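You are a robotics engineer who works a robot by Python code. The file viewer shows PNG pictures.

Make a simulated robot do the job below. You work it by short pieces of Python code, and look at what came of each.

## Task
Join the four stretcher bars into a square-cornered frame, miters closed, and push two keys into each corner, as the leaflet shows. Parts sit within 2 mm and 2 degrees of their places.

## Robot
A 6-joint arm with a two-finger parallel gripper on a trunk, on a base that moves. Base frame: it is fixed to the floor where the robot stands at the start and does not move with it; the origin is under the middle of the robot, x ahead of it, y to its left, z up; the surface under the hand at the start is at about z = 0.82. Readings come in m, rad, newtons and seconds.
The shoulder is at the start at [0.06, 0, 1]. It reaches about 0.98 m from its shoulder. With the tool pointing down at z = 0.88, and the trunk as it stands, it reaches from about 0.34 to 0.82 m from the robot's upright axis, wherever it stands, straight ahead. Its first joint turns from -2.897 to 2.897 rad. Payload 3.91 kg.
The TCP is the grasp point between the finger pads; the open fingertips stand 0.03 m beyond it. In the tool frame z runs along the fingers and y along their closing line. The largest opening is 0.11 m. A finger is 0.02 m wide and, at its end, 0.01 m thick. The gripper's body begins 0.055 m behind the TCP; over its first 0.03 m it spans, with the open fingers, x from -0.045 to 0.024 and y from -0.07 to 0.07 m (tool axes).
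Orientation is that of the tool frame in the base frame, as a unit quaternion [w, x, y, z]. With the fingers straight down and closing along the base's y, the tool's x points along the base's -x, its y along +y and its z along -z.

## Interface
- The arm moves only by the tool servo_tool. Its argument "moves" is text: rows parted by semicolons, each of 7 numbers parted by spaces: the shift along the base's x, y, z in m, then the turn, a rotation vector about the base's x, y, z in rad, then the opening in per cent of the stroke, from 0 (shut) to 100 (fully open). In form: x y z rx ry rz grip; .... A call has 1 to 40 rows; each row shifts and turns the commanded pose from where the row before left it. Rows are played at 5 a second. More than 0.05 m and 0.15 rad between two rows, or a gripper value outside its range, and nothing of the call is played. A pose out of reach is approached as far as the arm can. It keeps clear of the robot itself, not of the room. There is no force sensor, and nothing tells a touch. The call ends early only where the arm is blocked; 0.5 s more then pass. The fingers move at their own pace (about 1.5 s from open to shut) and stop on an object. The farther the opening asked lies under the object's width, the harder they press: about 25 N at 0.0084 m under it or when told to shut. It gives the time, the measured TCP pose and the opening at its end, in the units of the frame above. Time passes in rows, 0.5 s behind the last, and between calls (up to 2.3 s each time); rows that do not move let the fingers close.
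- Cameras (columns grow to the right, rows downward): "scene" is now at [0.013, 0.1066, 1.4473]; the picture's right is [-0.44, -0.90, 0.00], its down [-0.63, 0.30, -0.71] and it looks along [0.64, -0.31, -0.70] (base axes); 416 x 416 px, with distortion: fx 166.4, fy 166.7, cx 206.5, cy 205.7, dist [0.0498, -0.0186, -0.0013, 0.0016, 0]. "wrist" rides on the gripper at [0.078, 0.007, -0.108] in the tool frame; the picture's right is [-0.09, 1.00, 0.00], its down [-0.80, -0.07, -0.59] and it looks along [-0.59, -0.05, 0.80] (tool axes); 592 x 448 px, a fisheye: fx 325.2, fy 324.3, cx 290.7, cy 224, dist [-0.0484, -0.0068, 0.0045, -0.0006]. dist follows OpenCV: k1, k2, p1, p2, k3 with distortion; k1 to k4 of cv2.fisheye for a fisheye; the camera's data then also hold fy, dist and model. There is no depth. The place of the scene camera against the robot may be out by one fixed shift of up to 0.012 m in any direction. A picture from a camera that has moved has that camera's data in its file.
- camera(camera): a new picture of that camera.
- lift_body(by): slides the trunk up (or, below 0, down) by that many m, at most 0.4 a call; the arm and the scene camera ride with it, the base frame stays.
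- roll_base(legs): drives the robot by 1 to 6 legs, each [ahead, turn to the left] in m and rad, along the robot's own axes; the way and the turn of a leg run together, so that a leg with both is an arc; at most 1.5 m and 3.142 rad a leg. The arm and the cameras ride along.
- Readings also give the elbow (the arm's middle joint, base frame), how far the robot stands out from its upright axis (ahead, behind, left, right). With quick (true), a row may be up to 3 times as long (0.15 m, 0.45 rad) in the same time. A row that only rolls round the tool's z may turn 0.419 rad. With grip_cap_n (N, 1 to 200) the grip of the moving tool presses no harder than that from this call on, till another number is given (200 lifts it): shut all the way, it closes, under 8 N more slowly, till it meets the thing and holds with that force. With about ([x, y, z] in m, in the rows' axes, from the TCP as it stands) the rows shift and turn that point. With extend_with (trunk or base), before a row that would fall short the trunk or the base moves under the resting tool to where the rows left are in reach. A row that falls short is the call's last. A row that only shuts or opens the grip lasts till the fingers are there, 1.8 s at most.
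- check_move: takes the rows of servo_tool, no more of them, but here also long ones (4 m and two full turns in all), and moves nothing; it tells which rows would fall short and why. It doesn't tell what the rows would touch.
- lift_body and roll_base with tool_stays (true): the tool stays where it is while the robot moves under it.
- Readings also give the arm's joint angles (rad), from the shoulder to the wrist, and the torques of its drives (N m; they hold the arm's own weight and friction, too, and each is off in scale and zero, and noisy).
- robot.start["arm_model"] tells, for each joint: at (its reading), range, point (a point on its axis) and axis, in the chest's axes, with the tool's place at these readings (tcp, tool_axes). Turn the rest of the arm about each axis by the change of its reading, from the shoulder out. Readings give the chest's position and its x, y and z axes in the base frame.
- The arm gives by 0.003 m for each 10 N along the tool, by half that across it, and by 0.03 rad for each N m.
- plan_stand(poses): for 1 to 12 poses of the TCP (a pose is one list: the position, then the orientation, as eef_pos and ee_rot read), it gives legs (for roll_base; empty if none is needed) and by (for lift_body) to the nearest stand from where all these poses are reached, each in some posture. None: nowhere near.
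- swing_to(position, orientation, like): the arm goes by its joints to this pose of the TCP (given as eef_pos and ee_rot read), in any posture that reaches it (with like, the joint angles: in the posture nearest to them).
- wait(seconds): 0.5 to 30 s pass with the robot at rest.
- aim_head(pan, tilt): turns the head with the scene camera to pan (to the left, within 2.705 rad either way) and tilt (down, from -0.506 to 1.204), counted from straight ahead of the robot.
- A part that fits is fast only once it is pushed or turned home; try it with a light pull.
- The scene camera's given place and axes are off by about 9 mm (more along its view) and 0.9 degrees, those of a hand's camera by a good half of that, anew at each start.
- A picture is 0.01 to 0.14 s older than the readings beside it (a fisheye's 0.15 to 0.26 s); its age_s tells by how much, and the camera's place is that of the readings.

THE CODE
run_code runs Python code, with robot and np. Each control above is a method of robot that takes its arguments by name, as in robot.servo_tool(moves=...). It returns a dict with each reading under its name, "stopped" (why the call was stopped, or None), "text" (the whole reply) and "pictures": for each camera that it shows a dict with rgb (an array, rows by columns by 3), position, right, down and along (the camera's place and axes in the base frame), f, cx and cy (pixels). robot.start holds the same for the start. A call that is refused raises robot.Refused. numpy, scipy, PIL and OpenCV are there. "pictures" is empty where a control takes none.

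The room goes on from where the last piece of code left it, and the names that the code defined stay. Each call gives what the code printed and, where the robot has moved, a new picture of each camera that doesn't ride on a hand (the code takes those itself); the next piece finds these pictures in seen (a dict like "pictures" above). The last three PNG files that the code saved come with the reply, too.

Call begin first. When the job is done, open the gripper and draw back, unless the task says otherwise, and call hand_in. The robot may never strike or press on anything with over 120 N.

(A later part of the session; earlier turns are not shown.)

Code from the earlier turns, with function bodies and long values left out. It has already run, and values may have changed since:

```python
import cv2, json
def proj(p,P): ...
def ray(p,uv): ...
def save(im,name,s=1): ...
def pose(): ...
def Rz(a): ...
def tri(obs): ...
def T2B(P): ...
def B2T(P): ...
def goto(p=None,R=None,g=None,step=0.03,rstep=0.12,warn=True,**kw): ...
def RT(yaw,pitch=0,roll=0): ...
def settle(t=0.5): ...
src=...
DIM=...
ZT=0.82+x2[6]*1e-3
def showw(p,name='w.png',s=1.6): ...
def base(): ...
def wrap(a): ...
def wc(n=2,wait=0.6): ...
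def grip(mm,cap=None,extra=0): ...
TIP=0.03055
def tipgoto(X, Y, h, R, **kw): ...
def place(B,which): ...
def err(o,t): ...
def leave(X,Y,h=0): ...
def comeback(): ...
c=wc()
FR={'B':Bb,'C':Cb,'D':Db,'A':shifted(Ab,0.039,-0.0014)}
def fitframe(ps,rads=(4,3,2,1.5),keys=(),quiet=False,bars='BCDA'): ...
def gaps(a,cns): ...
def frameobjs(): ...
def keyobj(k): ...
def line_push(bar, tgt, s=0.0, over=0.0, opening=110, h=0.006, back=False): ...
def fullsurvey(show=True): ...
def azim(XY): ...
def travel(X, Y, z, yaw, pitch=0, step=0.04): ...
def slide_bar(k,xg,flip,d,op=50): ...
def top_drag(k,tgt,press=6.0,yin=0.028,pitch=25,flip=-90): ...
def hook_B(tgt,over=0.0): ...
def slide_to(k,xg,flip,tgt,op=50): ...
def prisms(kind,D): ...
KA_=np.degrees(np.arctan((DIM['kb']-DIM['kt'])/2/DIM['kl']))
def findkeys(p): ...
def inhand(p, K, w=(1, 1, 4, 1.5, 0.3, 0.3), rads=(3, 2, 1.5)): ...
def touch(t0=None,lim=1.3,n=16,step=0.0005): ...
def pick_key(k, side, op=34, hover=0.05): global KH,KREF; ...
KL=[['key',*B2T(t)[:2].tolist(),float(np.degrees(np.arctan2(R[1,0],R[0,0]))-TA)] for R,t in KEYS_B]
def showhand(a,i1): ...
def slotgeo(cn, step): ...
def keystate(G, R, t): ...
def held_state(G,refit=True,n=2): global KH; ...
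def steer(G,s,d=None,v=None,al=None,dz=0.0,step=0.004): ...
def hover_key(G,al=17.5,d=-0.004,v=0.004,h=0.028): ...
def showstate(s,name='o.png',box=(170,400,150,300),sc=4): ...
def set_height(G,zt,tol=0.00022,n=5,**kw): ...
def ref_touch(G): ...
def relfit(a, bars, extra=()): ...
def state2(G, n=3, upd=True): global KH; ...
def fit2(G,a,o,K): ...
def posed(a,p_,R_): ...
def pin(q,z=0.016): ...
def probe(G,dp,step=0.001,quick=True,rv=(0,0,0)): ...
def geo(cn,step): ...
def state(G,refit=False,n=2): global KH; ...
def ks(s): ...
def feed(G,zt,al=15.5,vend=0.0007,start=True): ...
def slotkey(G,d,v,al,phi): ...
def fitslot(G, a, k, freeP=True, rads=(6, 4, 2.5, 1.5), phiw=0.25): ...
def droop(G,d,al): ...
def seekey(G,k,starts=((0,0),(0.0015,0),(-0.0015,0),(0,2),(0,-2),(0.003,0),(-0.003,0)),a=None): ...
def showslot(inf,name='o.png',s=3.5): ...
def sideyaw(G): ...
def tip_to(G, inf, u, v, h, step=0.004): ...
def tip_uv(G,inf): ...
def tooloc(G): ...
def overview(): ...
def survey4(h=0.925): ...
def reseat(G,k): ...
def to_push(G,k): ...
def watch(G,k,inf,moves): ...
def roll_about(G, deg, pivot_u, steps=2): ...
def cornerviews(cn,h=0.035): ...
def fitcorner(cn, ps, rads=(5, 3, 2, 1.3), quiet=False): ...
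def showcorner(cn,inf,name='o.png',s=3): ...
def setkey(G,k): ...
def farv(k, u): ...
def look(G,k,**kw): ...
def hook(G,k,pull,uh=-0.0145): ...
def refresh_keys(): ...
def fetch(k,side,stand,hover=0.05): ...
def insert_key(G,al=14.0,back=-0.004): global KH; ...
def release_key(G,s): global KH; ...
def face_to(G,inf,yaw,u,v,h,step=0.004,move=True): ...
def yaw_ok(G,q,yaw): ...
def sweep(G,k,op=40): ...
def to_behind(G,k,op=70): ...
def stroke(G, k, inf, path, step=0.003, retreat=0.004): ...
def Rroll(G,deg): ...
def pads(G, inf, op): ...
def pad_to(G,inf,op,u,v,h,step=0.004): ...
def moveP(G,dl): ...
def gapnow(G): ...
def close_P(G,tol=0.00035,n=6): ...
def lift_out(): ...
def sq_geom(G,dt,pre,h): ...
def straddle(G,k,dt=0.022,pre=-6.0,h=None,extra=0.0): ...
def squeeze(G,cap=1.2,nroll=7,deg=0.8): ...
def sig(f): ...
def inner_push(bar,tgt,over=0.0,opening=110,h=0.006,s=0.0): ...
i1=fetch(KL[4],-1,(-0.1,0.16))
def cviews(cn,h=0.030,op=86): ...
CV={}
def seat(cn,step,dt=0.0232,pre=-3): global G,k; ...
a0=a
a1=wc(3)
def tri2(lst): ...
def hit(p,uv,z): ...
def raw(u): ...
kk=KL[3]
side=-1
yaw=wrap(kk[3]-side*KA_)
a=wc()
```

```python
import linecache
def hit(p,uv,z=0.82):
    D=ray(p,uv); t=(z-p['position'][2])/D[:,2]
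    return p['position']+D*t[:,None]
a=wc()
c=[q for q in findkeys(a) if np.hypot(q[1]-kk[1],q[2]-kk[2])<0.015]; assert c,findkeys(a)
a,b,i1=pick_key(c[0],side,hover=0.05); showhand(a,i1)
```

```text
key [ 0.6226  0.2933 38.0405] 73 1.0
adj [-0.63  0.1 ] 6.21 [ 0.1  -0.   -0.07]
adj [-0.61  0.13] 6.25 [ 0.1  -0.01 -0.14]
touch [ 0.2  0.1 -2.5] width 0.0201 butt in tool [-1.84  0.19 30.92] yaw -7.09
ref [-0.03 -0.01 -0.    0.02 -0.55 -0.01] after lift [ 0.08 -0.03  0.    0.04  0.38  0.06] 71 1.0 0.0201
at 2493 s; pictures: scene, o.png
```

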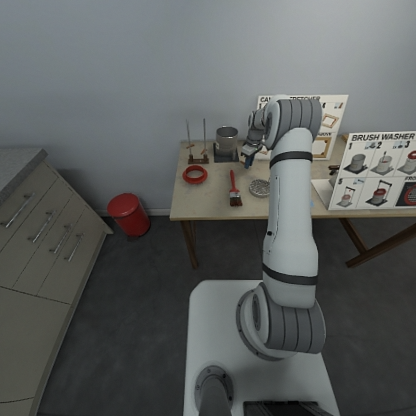

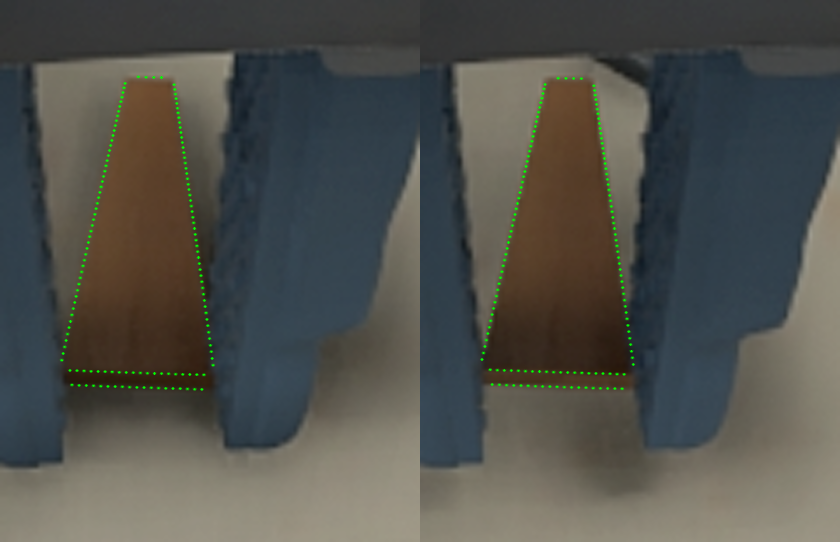

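```python
comeback()
import re,ast
def src(name):
    last=None
    for fn in sorted([f for f in linecache.cache if re.fullmatch(r'code\d+',f)],key=lambda f:int(f[4:])):
        t=''.join(linecache.cache[fn][2])
        try: tr=ast.parse(t)
        except: continue
        for n in tr.body:
            if isinstance(n,ast.FunctionDef) and n.name==name: last=(fn,ast.get_source_segment(t,n))
    print(last[0] if last else None, globals()[name].__code__.co_filename); print(last[1] if last else '')
for n in ('insert_key','hover_key','steer','feed','state','release_key','sweep','straddle','squeeze','sq_geom','look'): src(n)
```

```text
SHORT by 0.0642 0.0
clock: 2495.1
eef_pos: [0.6836, 0.0645, 1.1858]
ee_rot: [0.001, -0.215, 0.977, 0.001]
opening: 0.0201
joint angles: [0.082, 0.958, 0.0, 0.176, 0.002, 2.007, -0.866]
joint torques: [0.16, -30.88, 0.21, -7.05, -0.06, -0.2, 0.05]
elbow: [0.3925, 0.2007, 1.1996]
out of reach, approached as far as the arm can: row 9 (row 9: joint 5 at its end (1 is at the shoulder); short by 0.026 m and 0.0 rad)
joints
Traceback (most recent call last):
  File "code158", line 1, in <module>
    comeback()
    ~~~~~~~~^^
  File "code48", line 7, in comeback
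    stow(); x=base()[0]
    ~~~~^^
  File "code25", line 27, in stow
    if p[2]<z-0.01: goto(T2B([p[0],p[1],z]),step=step)
                    ~~~~^^^^^^^^^^^^^^^^^^^^^^^^^^^^^^
  File "code11", line 15, in goto
    print('SHORT by',round(e,4),round(a,1)); print(r['text'][:400]); raise RuntimeError('move fell short')
                                                                     ^^^^^^^^^^^^^^^^^^^^^^^^^^^^^^^^^^^^^
RuntimeError: move fell short
at 2495 s; pictures: scene
```

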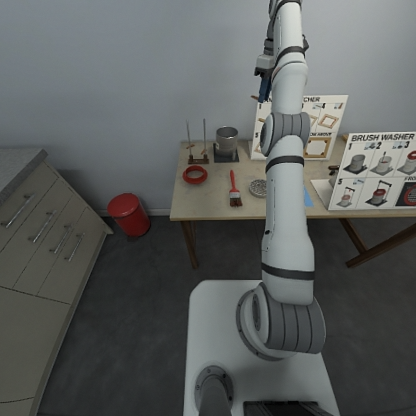

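```python
p=B2T(pose()[0]); goto(T2B([0.45,0.32,1.18]),step=0.03)
comeback()
import re,ast
def src(name):
    last=None
    for fn in sorted([f for f in linecache.cache if re.fullmatch(r'code\d+',f)],key=lambda f:int(f[4:])):
        t=''.join(linecache.cache[fn][2])
        try: tr=ast.parse(t)
        except: continue
        for n in tr.body:
            if isinstance(n,ast.FunctionDef) and n.name==name: last=(fn,ast.get_source_segment(t,n))
    print(last[0] if last else None, globals()[name].__code__.co_filename); print(last[1] if last else '')
for n in ('insert_key','hover_key','steer','feed','state','release_key','sweep','straddle','squeeze','sq_geom','look'): src(n)
```

```text
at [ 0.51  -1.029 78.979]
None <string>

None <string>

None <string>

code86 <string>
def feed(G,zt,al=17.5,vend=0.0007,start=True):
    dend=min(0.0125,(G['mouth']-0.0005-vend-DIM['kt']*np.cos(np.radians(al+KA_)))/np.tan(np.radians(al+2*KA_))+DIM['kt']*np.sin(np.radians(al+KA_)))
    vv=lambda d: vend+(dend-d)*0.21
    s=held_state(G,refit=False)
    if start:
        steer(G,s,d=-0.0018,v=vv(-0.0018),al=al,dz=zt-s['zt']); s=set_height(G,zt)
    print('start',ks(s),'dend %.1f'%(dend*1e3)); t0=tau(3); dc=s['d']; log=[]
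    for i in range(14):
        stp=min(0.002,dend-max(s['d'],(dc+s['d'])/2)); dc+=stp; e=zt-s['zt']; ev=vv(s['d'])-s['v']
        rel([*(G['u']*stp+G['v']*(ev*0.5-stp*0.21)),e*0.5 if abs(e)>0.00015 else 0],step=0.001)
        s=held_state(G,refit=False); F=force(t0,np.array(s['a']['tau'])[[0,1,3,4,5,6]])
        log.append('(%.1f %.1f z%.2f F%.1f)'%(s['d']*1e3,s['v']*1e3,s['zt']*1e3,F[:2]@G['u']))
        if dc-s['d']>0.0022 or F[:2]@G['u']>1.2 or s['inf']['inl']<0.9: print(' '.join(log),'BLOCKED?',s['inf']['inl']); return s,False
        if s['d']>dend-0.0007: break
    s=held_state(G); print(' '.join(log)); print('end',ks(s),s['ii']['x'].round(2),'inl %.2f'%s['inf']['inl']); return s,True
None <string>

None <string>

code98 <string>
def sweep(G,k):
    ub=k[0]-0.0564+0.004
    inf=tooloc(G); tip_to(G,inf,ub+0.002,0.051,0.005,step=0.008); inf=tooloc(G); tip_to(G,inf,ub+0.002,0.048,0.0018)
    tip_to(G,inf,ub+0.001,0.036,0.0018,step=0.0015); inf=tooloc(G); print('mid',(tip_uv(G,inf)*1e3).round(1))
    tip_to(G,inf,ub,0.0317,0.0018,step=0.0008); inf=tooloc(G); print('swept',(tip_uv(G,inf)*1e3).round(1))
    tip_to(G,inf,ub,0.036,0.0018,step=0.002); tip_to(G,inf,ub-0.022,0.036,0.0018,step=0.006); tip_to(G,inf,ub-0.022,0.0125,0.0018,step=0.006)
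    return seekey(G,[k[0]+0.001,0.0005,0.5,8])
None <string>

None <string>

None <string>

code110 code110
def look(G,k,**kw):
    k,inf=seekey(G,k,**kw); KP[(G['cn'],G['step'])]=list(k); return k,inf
at 2530 s; pictures: scene
```

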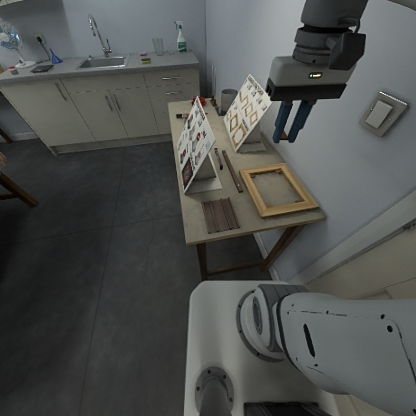

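```python
refresh_keys(); G=geo('FL',5); print(G)
s,ok=insert_key(G,back=-0.024); print(ok); showstate(s)
```

```text
{'c': array([ 0.8681, -0.3667]), 'u': array([-0.0045,  1.    ]), 'v': array([-1.    , -0.0045]), 'P': 'C', 'Q': 'B', 'up': False, 'side': -1, 'zb': 0.00543, 'ang': np.float64(90.25629598513372), 'mouth': np.float64(0.01430796909037942), 'cn': 'FL', 'step': 5}
hover dfar -23.0 v 5.1 al 15.2 z 26.22/27.11 Pyaw -179.72 [ 0.24 -0.04  0.   -0.01  0.5   0.68] inl 1.00
touch [ 0.2  0.7 -2.8] dfar -23.5 v 6.1 al 15.4 z -0.58/-0.43 Pyaw -179.79 [ 0.02  0.    0.   -0.   -0.73 -0.15]
under dfar -2.9 v 2.7 al 15.4 z 1.83/1.95 Pyaw -179.69
start dfar -1.8 v 4.0 al 15.9 z 4.56/4.68 Pyaw -179.66 dend 10.9
(1.4 v2.2 z4.44 P0.00) (3.2 v1.9 z3.88 P0.15) (5.8 v2.2 z4.03 P0.17) (7.5 v0.6 z5.18 P0.42) (9.7 v0.9 z4.42 P0.43)
end dfar 9.7 v 0.9 al 15.9 z 4.42/4.61 Pyaw -179.24 inl 0.99
True
at 2565 s; pictures: scene, o.png
```

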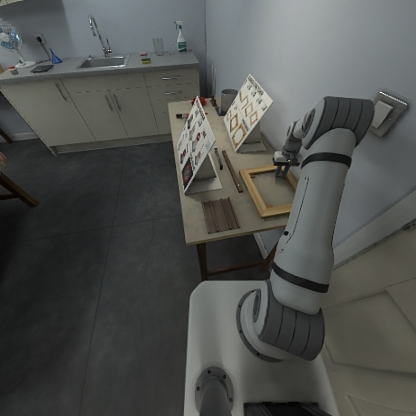

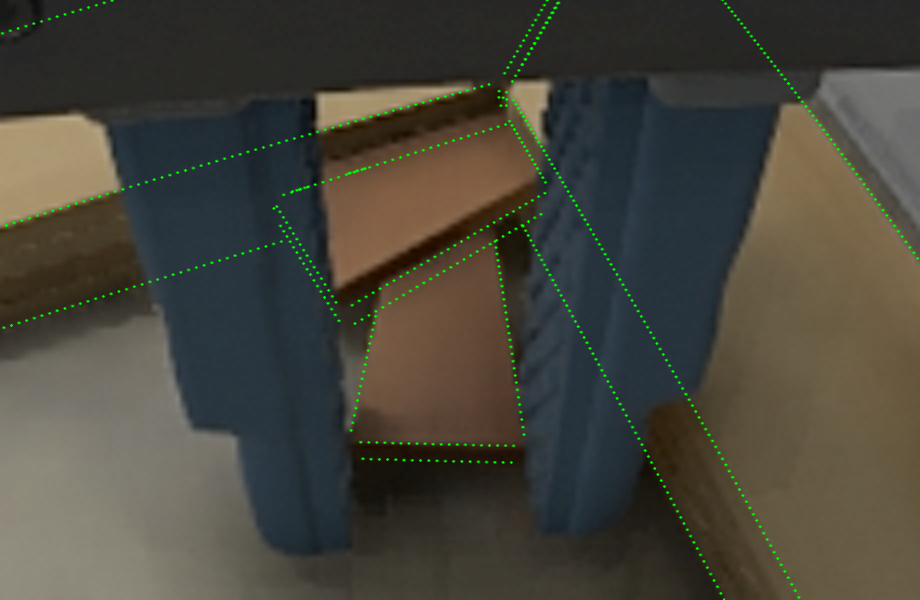

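```python
a=wc(3); print(B2T(pose()[0]), 'tip h',B2T(pose()[0])[2]-TIP-ZT, 'vision', B2T(s['pt']))
print(s['inf'].keys())
showstate(s,box=(0,592,60,448),sc=2)
showw(a)
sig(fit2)
```

```text
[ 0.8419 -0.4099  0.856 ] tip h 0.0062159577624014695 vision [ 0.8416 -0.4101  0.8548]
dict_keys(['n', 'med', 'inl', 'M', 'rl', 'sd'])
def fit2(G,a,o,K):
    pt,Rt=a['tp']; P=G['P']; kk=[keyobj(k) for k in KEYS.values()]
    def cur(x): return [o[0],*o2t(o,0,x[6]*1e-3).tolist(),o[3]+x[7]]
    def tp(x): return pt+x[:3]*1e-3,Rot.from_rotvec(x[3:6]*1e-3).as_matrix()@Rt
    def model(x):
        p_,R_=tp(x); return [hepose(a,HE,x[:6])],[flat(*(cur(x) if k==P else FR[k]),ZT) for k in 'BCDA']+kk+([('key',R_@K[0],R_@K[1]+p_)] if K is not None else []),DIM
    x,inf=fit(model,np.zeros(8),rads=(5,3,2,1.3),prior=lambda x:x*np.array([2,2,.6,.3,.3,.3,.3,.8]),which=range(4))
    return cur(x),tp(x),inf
at 2565 s; pictures: scene, o.png, w.png
```

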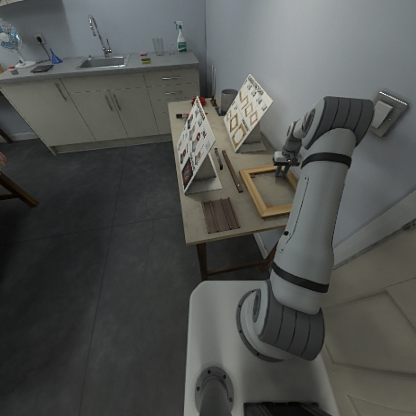

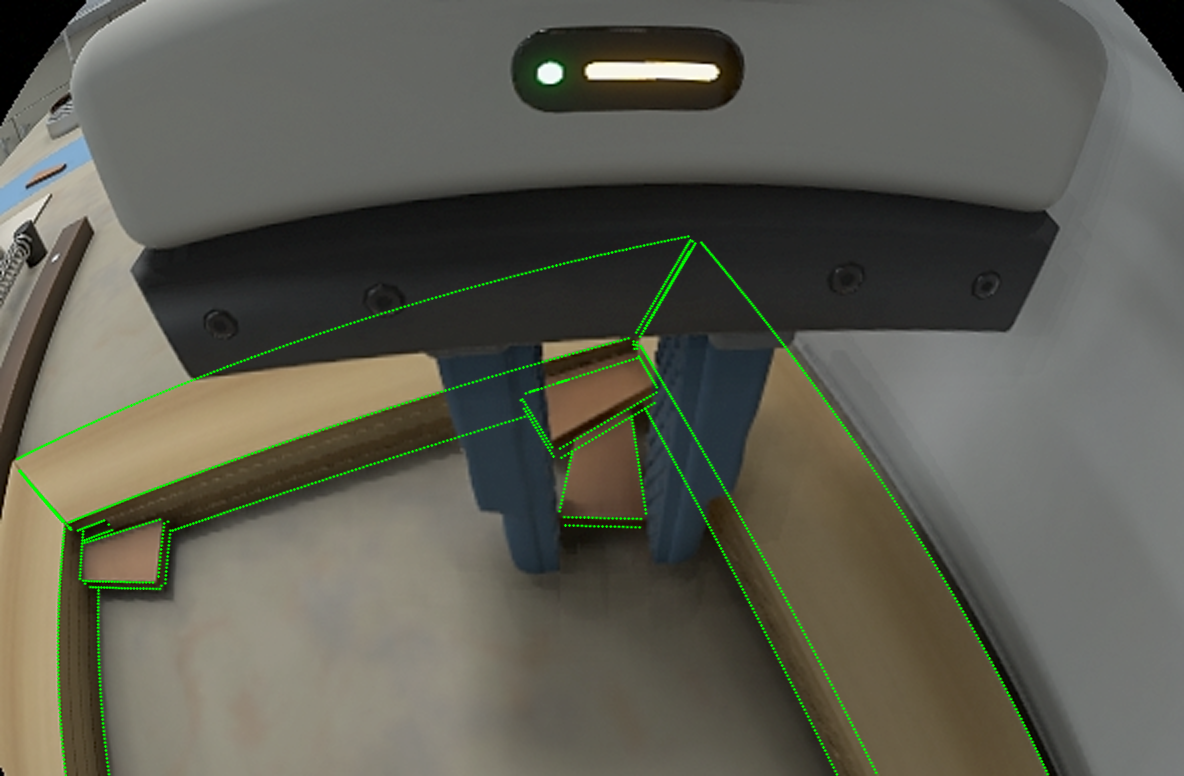

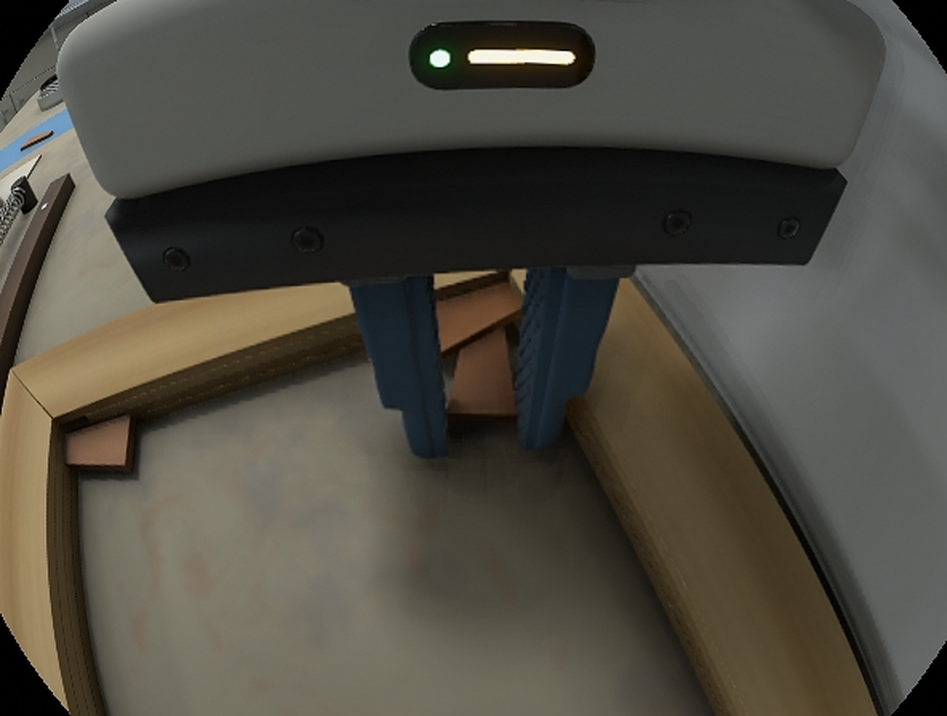

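```python
k,inf=release_key(G,s); showslot(inf); a=wc(); showw(a)
```

```text
before release dfar 9.7 v 0.9 al 15.9 z 4.46/4.64 Pyaw -179.23
open 20.400000000000002 0.0243
key d 6.9 v 2.9 al 15.1 droop 6.1 butt near u -47.4 v 17.6 far v 37.2 | n 48 inl 0.96 all 0.99 P [1.33 0.28] -178.94
at 2571 s; pictures: scene, o.png, w.png
```

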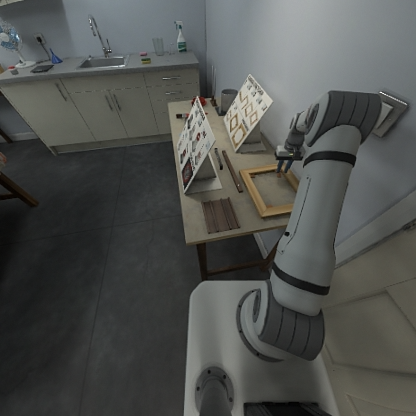

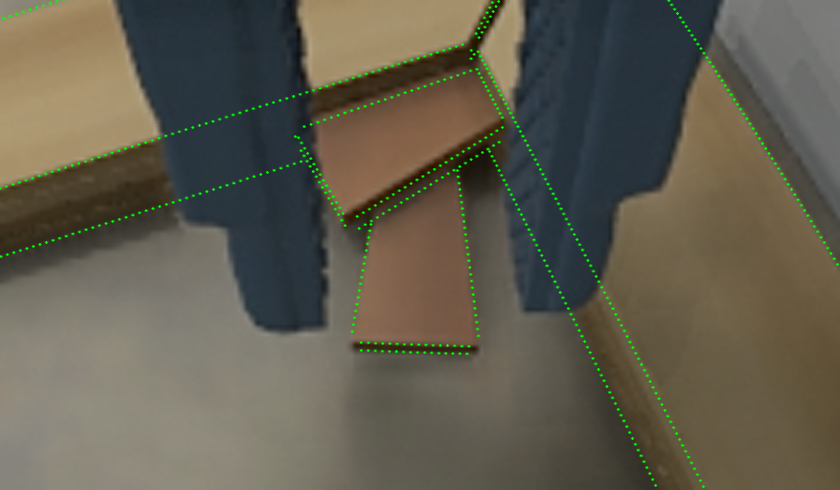

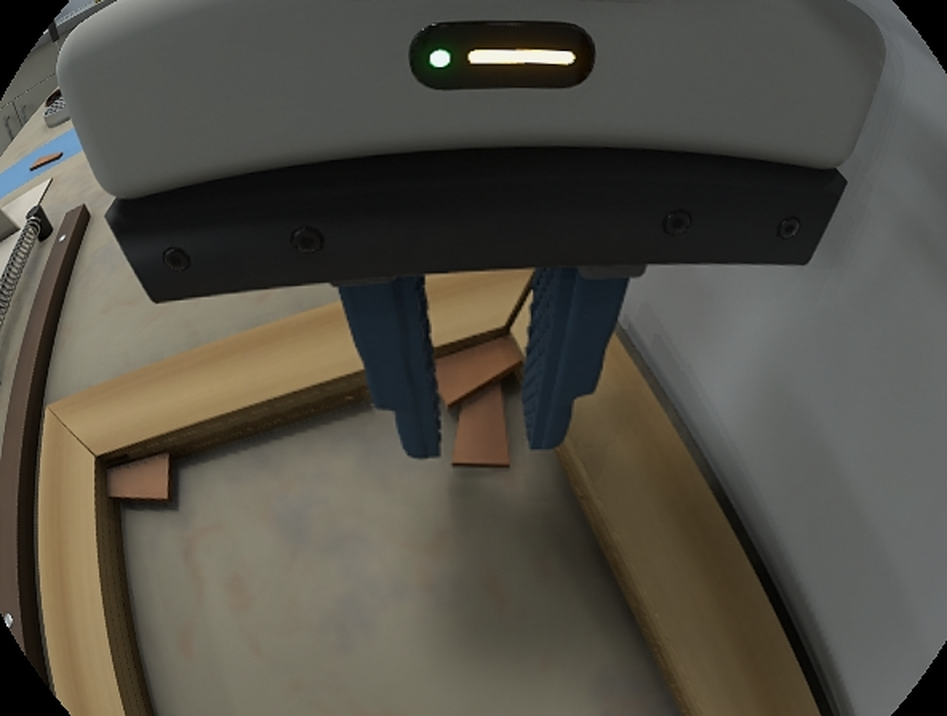

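```python
k,inf=sweep(G,k); showslot(inf); a=wc(); showw(a); print(FR['C'],err(FR['C'],place(FR['B'],'C')))
```

```text
key d 5.4 v 3.0 al 15.5 droop 5.3 butt near u -48.9 v 18.1 far v 37.6 | n 7 inl 1.00 all 0.99 P [0.02 0.04] -179.27
swept [-71.   31.9   2.1]
key d 8.0 v 1.6 al 0.4 droop 4.9 butt near u -48.4 v 2.0 far v 22.9 | n 48 inl 0.94 all 0.96 P [0.4  0.14] -178.56
['short', 0.778247866948393, -0.327080790636699, np.float64(-178.56352218269967)] [ 0.67 -1.88  1.18]
at 2589 s; pictures: scene, o.png, w.png
```

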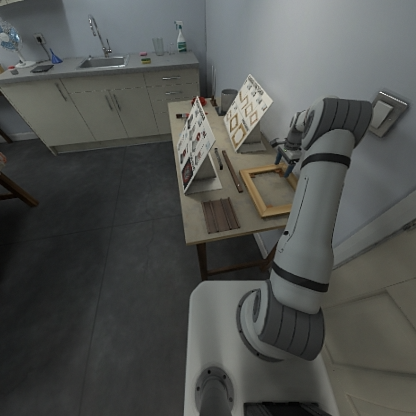

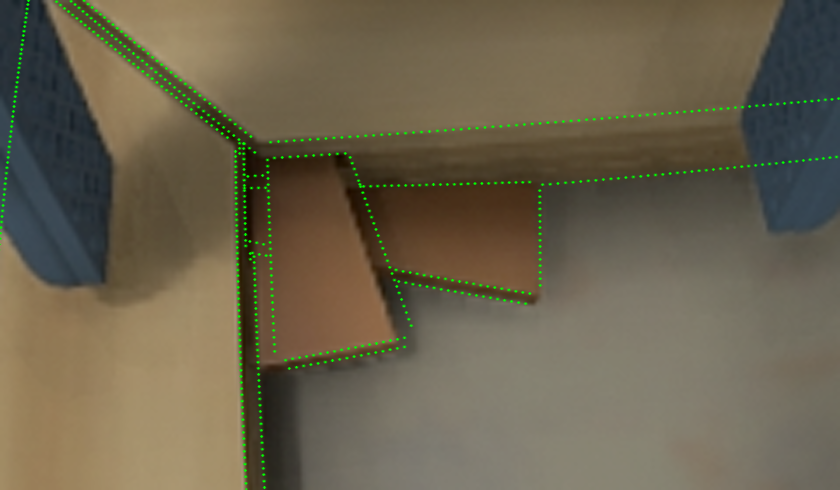

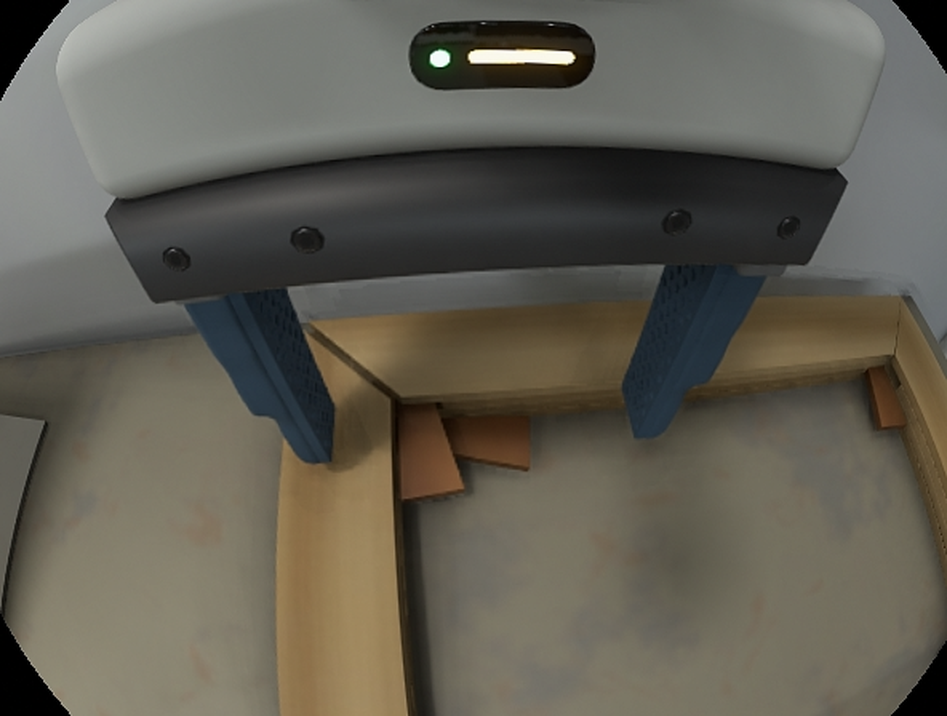

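```python
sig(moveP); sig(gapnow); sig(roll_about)
def pout(G):
    # how far the slot bar stands out of its place (against the guide bar's mitre) at the key, m
    P=G['P']; t=place(FR['B'],P) if P!='B' else None
    q=G['c']+0.012*G['v']; return float(-((Rz(-t[3])[:2,:2]@(q-np.array(t[1:3])))[1]-DIM['W']))
e=pout(G); print(e)
k,inf=straddle(G,k,dt=0.022,pre=-6,extra=-e); print(pout(G), gapnow(G)[0]); a=wc(); showw(a)
```

```text
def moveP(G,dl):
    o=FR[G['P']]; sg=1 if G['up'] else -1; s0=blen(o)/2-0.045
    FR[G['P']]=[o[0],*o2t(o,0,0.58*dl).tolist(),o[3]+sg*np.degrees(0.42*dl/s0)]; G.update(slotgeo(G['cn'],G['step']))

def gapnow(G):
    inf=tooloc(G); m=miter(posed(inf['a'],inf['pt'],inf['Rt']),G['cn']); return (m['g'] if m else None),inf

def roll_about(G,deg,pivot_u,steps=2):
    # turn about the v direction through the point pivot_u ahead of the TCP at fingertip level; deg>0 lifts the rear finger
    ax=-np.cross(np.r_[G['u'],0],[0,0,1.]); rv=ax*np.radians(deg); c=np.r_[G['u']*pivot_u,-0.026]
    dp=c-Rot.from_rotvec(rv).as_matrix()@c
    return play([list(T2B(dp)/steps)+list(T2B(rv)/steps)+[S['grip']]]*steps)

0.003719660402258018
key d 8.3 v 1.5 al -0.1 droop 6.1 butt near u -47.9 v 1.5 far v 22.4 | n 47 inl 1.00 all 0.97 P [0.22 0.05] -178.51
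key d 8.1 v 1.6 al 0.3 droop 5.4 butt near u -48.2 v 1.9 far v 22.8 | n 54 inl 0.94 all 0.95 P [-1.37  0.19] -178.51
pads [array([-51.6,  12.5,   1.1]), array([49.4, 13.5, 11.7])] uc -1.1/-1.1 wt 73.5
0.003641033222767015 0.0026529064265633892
at 2600 s; pictures: scene, w.png
```

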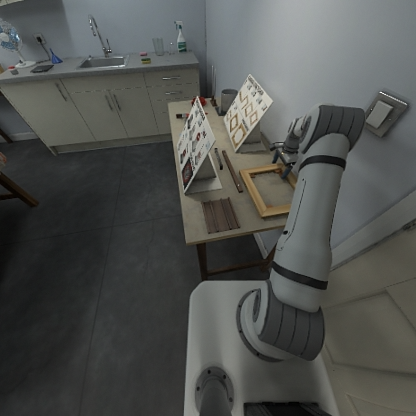

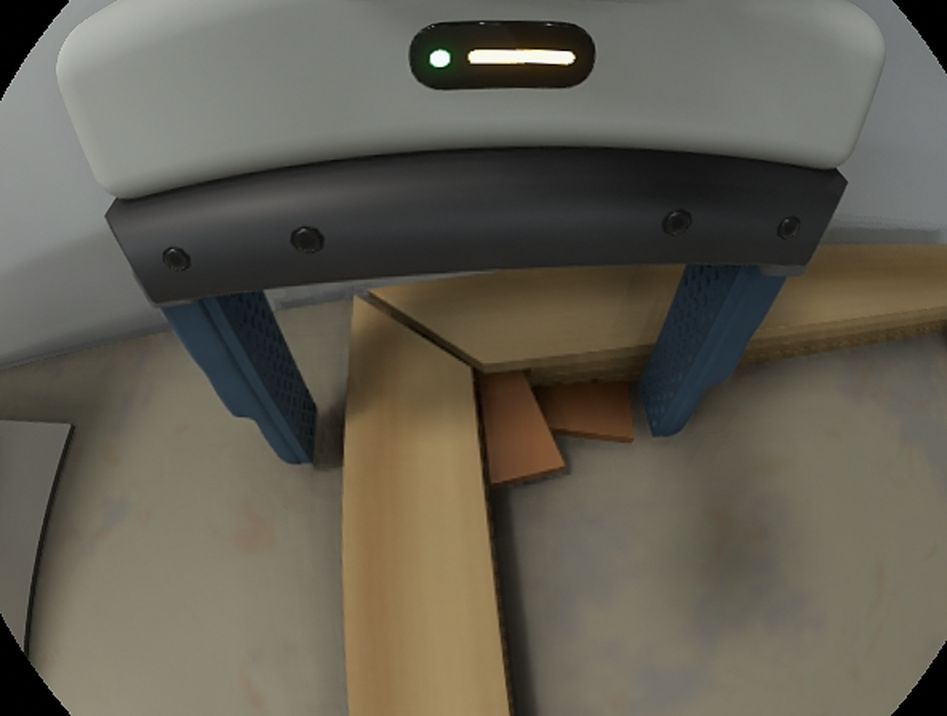

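```python
def squeeze2(G,pin=0.0,cap=1.2,nroll=7,deg=0.8):
    wt=G['wt']; P0=list(FR[G['P']]); w=grip(wt*1e3+0.9,cap=cap,extra=8); log=[w]; n=0
    while w>wt+0.0012 and n<nroll:
        roll_about(G,deg,w/2); w=settle(1.2)['opening']; log.append(w); n+=1
    print('openings',log,'target',round(wt,4))
    if w>wt+0.0012: moveP(G,pin-(w-wt)/2); refresh_keys(); return look(G,[0.0564+0.039-w,0.0002,0.3,5])
    moveP(G,pin); refresh_keys(); grip(w*1e3+7,cap=200); k,inf=look(G,[0.0564+0.039-w,0.0002,0.3,2.5],starts=((0,0),(0.002,0),(-0.002,0),(0.004,0))); print('P moved',err(FR[G['P']],P0)); return k,inf
k,inf=squeeze2(G,e); print(pout(G), gapnow(G)[0]); showslot(inf); a=wc(); showw(a)
```

```text
openings [0.0744] target 0.0735
key d 24.0 v 1.4 al -1.8 droop 3.4 butt near u -32.4 v -0.4 far v 20.6 | n 29 inl 1.00 all 0.99 P [-0.5  -0.27] -180.06
P moved [-0.01  1.65 -1.36]
-0.0017830165842529985 0.0006345039431682141
at 2606 s; pictures: scene, o.png, w.png
```

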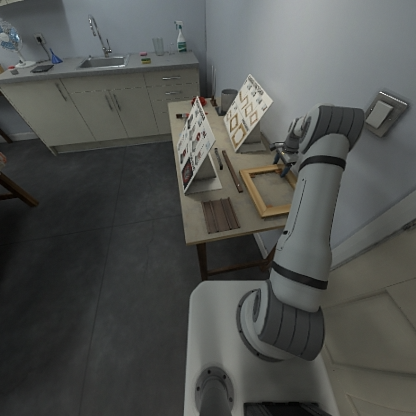

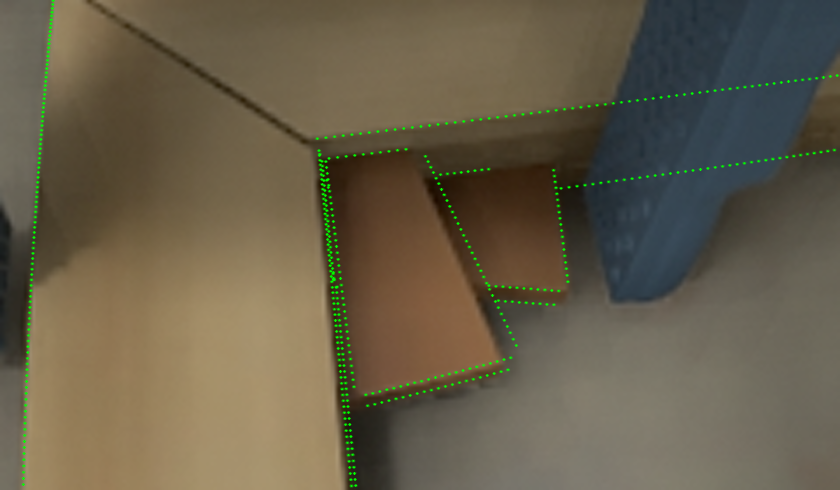

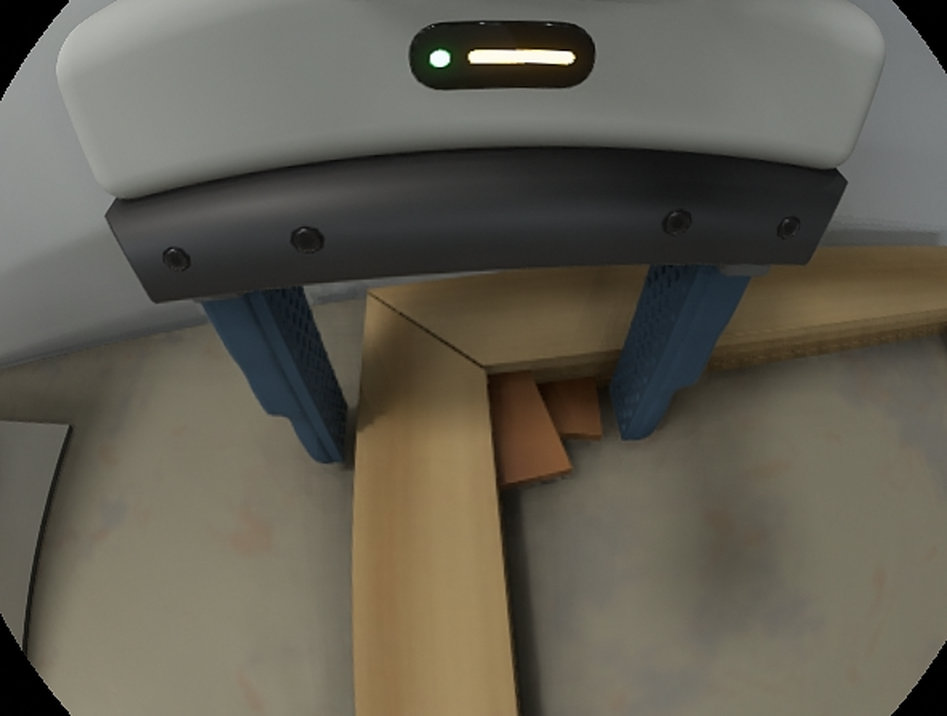

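```python
lift_out(); refresh_keys(); ps,inf=fullsurvey(); refresh_keys()
cn='FL'; CV[cn]=cviews(cn); o=fitcorner(cn,CV[cn]); showcorner(cn,o,cn+'.png',3)
```

```text
n 3144 med 0.08 inl 0.98 B [ 0.9076 -0.4813 89.8484] {'C': [2.05, 0.62, -0.04], 'D': [-0.61, -1.04, 0.49], 'A': [1.14, -1.72, 0.56]} gaps {'FL': 0.54, 'NL': 0.74, 'NR': 0.3, 'FR': 0.27} ax {'B': [0.5, -0.5], 'C': [-0.1, 0.1], 'D': [-0.0, 0.0], 'A': [-0.2, 0.2]}
('FL', 4) out 35.0 (d 21.5) v -0.0/-0.0 al 0.0 droop 2.0 n 97 inl 0.99 sd [0.12 0.2  0.28 0.39] bars [ 0.02  0.03 -0.06  0.01]
('FL', 5) out 33.3 (d 23.1) v 2.5/0.2 al -2.4 droop 1.8 n 67 inl 0.94 sd [0.17 0.55 0.65 0.49] bars [ 0.02  0.03 -0.06  0.01]
at 2638 s; pictures: scene, o.png, FL.png
```

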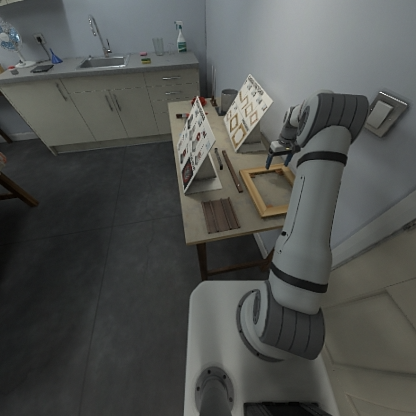

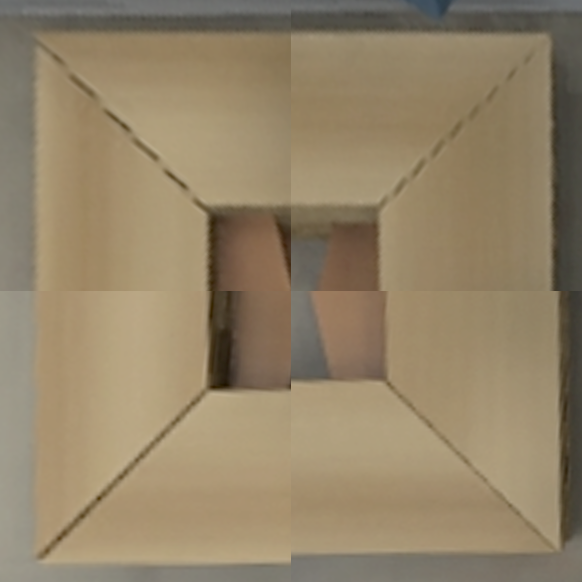

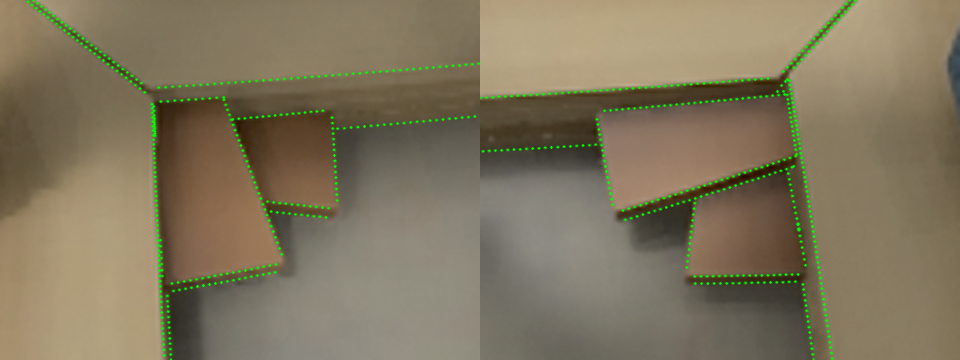

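```python
am=robot.start['arm_model']; print(am)
leave(-0.1,0.30)
grip(110,cap=200); travel(0.46,0.17,1.12,-35); a0=wc(3); showw(a0); print(findkeys(a0))
```

```text
{'at': [0.82833, 0.09756, 0.0, 1.87588, -0.00017, 1.16815, -0.82833], 'range': [[-2.86234, 2.86234], [-1.46608, 2.05949], [0.0, 0.0], [0.03491, 2.56563], [-2.86234, 2.86234], [-2.00713, 2.00713], [-3.00197, 3.00197]], 'point': [[0.06, 0.0, -0.1598], [0.06, 0.0, 0.0002], [0.0679, -0.0086, 0.1196], [0.1117, -0.0564, 0.3946], [0.1954, -0.1476, 0.3829], [0.3519, -0.3182, 0.2843], [0.3519, -0.3182, 0.2143]], 'axis': [[0.0, 0.0, -1.0], [0.7368, 0.6761, 0.0], [0.0, 0.0, 0.0], [0.7368, 0.6761, 0.0], [0.622, -0.6778, -0.3919], [0.7368, 0.6762, -0.0001], [-0.0001, 0.0, -1.0]], 'slides': [False, False, False, False, False, False, False], 'tcp': [0.3519, -0.3181, 0.0793], 'tool_axes': [[-1.0, -0.0001, 0.0001], [-0.0001, 1.0, 0.0], [-0.0001, 0.0, -1.0]]}
SHORT by 0.0471 0.2
clock: 2640.2
eef_pos: [0.6416, -0.6395, 1.2029]
ee_rot: [0.002, -0.573, 0.819, 0.0]
opening: 0.0853
joint angles: [0.281, 0.915, 0.0, 0.213, 0.0, 2.011, -0.468]
joint torques: [-0.22, -30.19, 0.34, -6.83, -0.04, -0.09, 0.08]
elbow: [0.4073, -0.8587, 1.2151]
out of reach, approached as far as the arm can: row 8 (row 8: joint 5 at its end (1 is at the shoulder); short by 0.009 m and 0.0 rad)
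joints
Traceback (most recent call last):
  File "code170", line 2, in <module>
    leave(-0.1,0.30)
    ~~~~~^^^^^^^^^^^
  File "code48", line 3, in leave
    stow(); roll([[-0.05,0]]); drive_to(-0.1,-1.08); drive_to(-0.1,Y); turn_to(h)
    ~~~~^^
  File "code25", line 27, in stow
    if p[2]<z-0.01: goto(T2B([p[0],p[1],z]),step=step)
                    ~~~~^^^^^^^^^^^^^^^^^^^^^^^^^^^^^^
  File "code11", line 15, in goto
    print('SHORT by',round(e,4),round(a,1)); print(r['text'][:400]); raise RuntimeError('move fell short')
                                                                     ^^^^^^^^^^^^^^^^^^^^^^^^^^^^^^^^^^^^^
RuntimeError: move fell short
at 2640 s; pictures: scene
```

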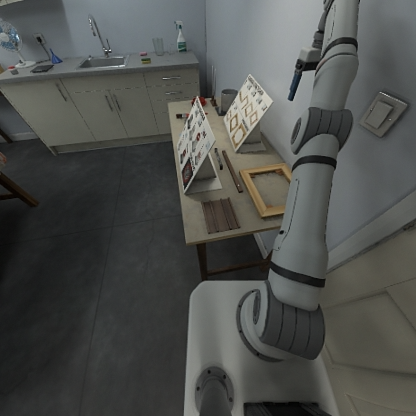

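```python
def stow(side=0,z=1.25,r=0.36,yaw=0,step=0.04,z1=1.16):
    x,y,h=base(); p=B2T(pose()[0])
    sh=np.array([x,y])+0.06*np.array([np.cos(np.radians(h)),np.sin(np.radians(h))])
    if p[2]<z1-0.005: goto(T2B([p[0],p[1],z1]),step=step)
    p=B2T(pose()[0]); d=np.linalg.norm(p[:2]-sh)
    if d>0.56: goto(T2B([*(sh+(p[:2]-sh)*0.55/d),max(1.19,min(p[2],z))]),step=step); p=B2T(pose()[0])
    if p[2]<z-0.01: goto(T2B([p[0],p[1],z]),step=step)
    a=np.radians(h+side); goto(T2B([*(sh+(r-0.06)*np.array([np.cos(a),np.sin(a)])),z]),RT(h+side+yaw),step=step)
leave(-0.1,0.30)
grip(110,cap=200); travel(0.46,0.17,1.12,-35); a0=wc(3); showw(a0); print(findkeys(a0))
```

```text
at [-0.105  0.301  0.656]
[['key', 0.8272478189662978, 0.5186792652911661, 153.44448972732707], ['key', 0.4762847909155502, 0.07341184112626925, -22.780389854446195]]
at 2677 s; pictures: scene, w.png
```

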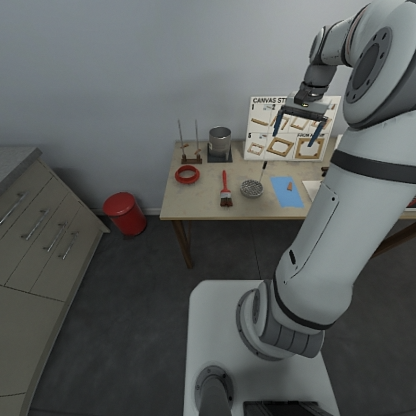

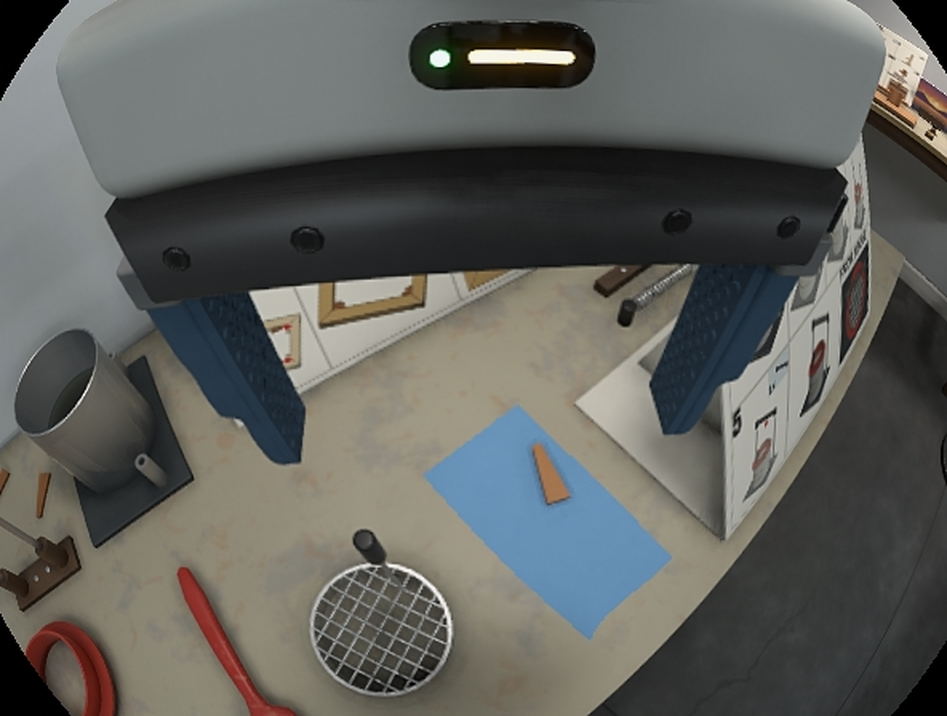

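```python
travel(0.44,0.20,1.17,-70,15); b0=wc(2)
travel(0.36,0.17,1.17,-60,15); b1=wc(2)
save(np.hstack([b0['rgb'][::-1,::-1],b1['rgb'][::-1,::-1]]),'w.png')
travel(0.42,0.33,1.12,-20); travel(0.42,0.33,1.03,-20); r=robot.camera(camera='scene'); sc=r['pictures']['scene']
pt=pose()[0]; W_=pt+[0,0,0.205]; im=cv2.resize(sc['rgb'],None,fx=5,fy=5,interpolation=cv2.INTER_CUBIC)
lat=T2B([0,1.,0]); 
for dz in (-0.10,-0.05,0,0.035):
    for d in (-0.07,-0.05,-0.03,0,0.03,0.05,0.07):
        u,v=proj(sc,W_+lat*d+[0,0,dz]); cv2.circle(im,(int((u+.5)*5),int((v+.5)*5)),3,(0,255,0) if abs(d)!=0.05 else (255,0,0),-1)
u,v=proj(sc,W_); u,v=int(u*5),int(v*5); save(im[max(0,v-250):v+550,max(0,u-350):u+350],'o.png')
```

```text
at 2683 s; pictures: scene, w.png, o.png
```

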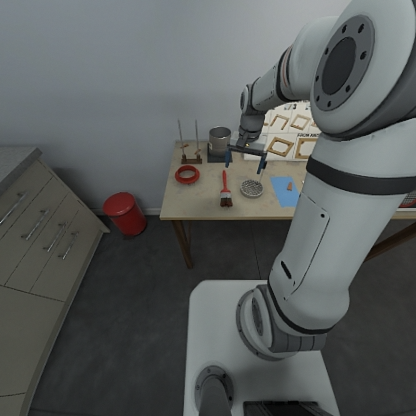

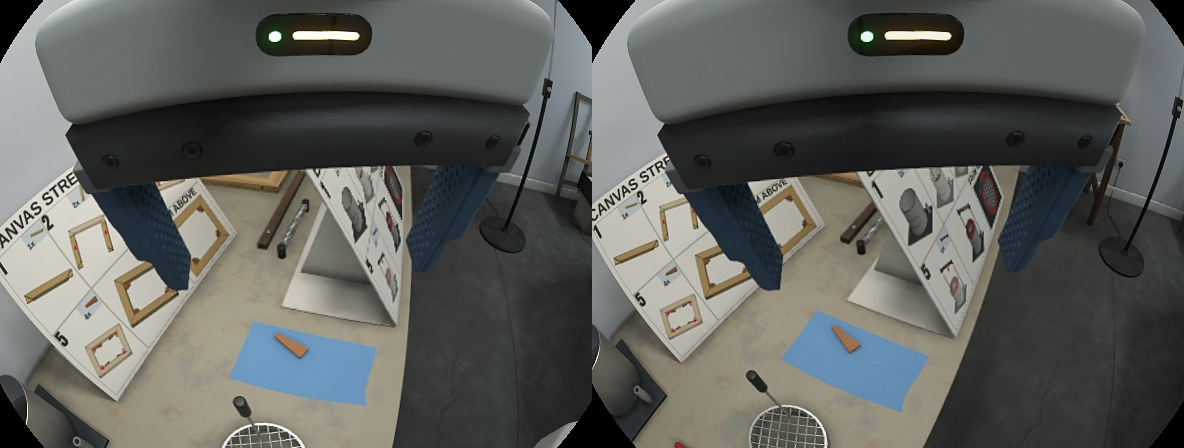

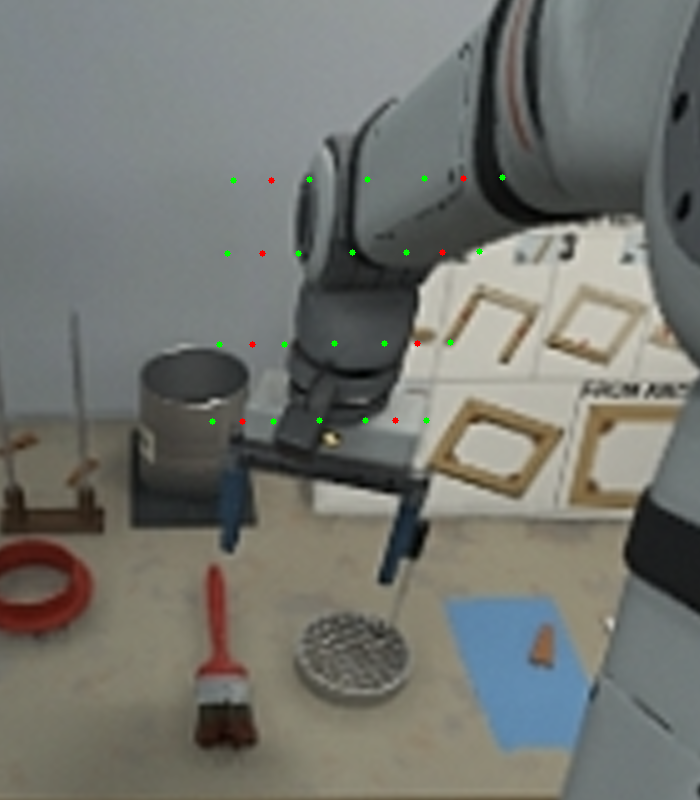

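```python
def raw1(u): return np.array([591.0,447.0])-np.array(u)
for n,u0,u1 in (('base far',(282,307),(847-592,300)),('base near',(396,326),(954-592,342))):
    print(n,B2T(hit(b0,raw1(u0),0.821))[0].round(4),B2T(hit(b1,raw1(u1),0.821))[0].round(4))
# left edge of the board: intersect the two planes spanned by the edge in each picture
def plane(p,ua,ub): n=np.cross(ray(p,raw1(ua))[0],ray(p,raw1(ub))[0]); return n/np.linalg.norm(n),p['position']
n0,c0=plane(b0,(396,326),(307,172)); n1,c1=plane(b1,(954-592,342),(856-592,173))
for z in (0.82,0.9,1.0,1.09):
    print(z,B2T(np.linalg.solve(np.array([n0,n1,[0,0,1]]),[n0@c0,n1@c1,z])).round(3))
```

```text
base far [ 0.5356 -0.0056  0.821 ] [ 0.5356 -0.0054  0.821 ]
base near [ 0.3459 -0.0087  0.821 ] [0.3443 0.0012 0.821 ]
0.82 [0.333 0.011 0.82 ]
0.9 [0.381 0.008 0.9  ]
1.0 [0.441 0.004 1.   ]
1.09 [ 0.495 -0.     1.09 ]
at 2683 s; pictures: none, as the robot has not moved
```

```python
kk=['key',0.478,0.0725,-22.9]; side=1; yaw=wrap(kk[3]-side*KA_)
travel(0.42,0.33,1.13,-20); grip(34,cap=200); travel(kk[1],0.113,1.13,yaw); settle(); tipgoto(kk[1],0.113,0.05,RT(yaw),step=0.02); settle()
a,b,i1=pick_key(kk,side,hover=0.05); showhand(a,i1)
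p=B2T(pose()[0]); goto(T2B([p[0],0.113,p[2]+0.005]),step=0.01); goto(T2B([p[0],0.113,1.16]),step=0.03)
```

```text
key [  0.4782   0.0722 -22.6804] 69 0.94
adj [0.04 0.14] 6.34 [-0.04  0.06 -0.05]
adj [-0.33  0.28] 6.02 [ 0.15 -0.18 -0.06]
touch [ 0.5 -0.1 -3.5] width 0.0198 butt in tool [-1.03 -0.14 31.65] yaw 7.35
ref [ 0.   -0.   -0.    0.    0.01 -0.  ] after lift [ 0.06  0.02  0.    0.01  0.21 -0.01] 50 1.0 0.0197
at 2712 s; pictures: scene, o.png
```

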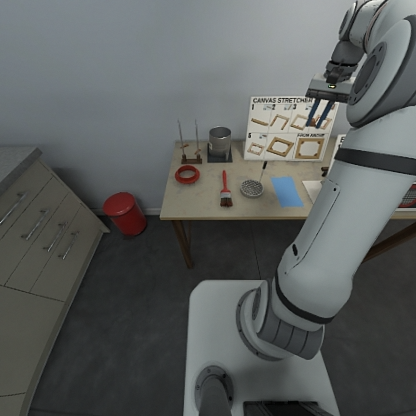

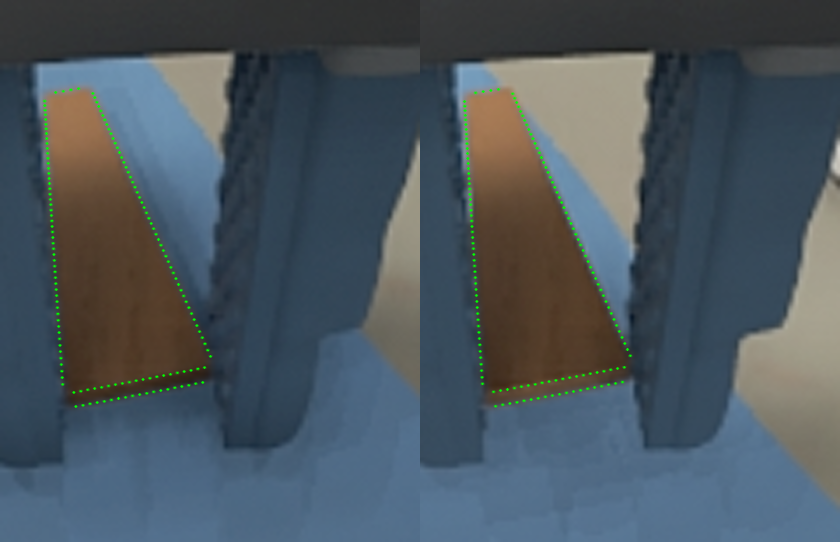

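```python
BV=[]
for X,Y,z,yw,pi in ((0.52,0.42,1.18,20,25),(0.50,0.58,1.18,-5,25),(0.47,0.70,1.15,-25,25)):
    travel(X,Y,z,yw,pi); BV.append(wc(3)); print(findkeys(BV[-1]))
for i,p in enumerate(BV): showw(p,'w%d.png'%i)
```

```text
[['key', 0.8282849179969844, 0.5160312912586145, 151.36708201424767]]
[['key', 0.8290705658646013, 0.5171454927108919, 152.058049870312]]
[['key', 0.8270702439203144, 0.5199118364881482, 151.90599828990025], ['key', 0.8763448269208657, 0.5973431392551889, 130.0683411910535]]
at 2719 s; pictures: scene, w0.png, w1.png, w2.png
```

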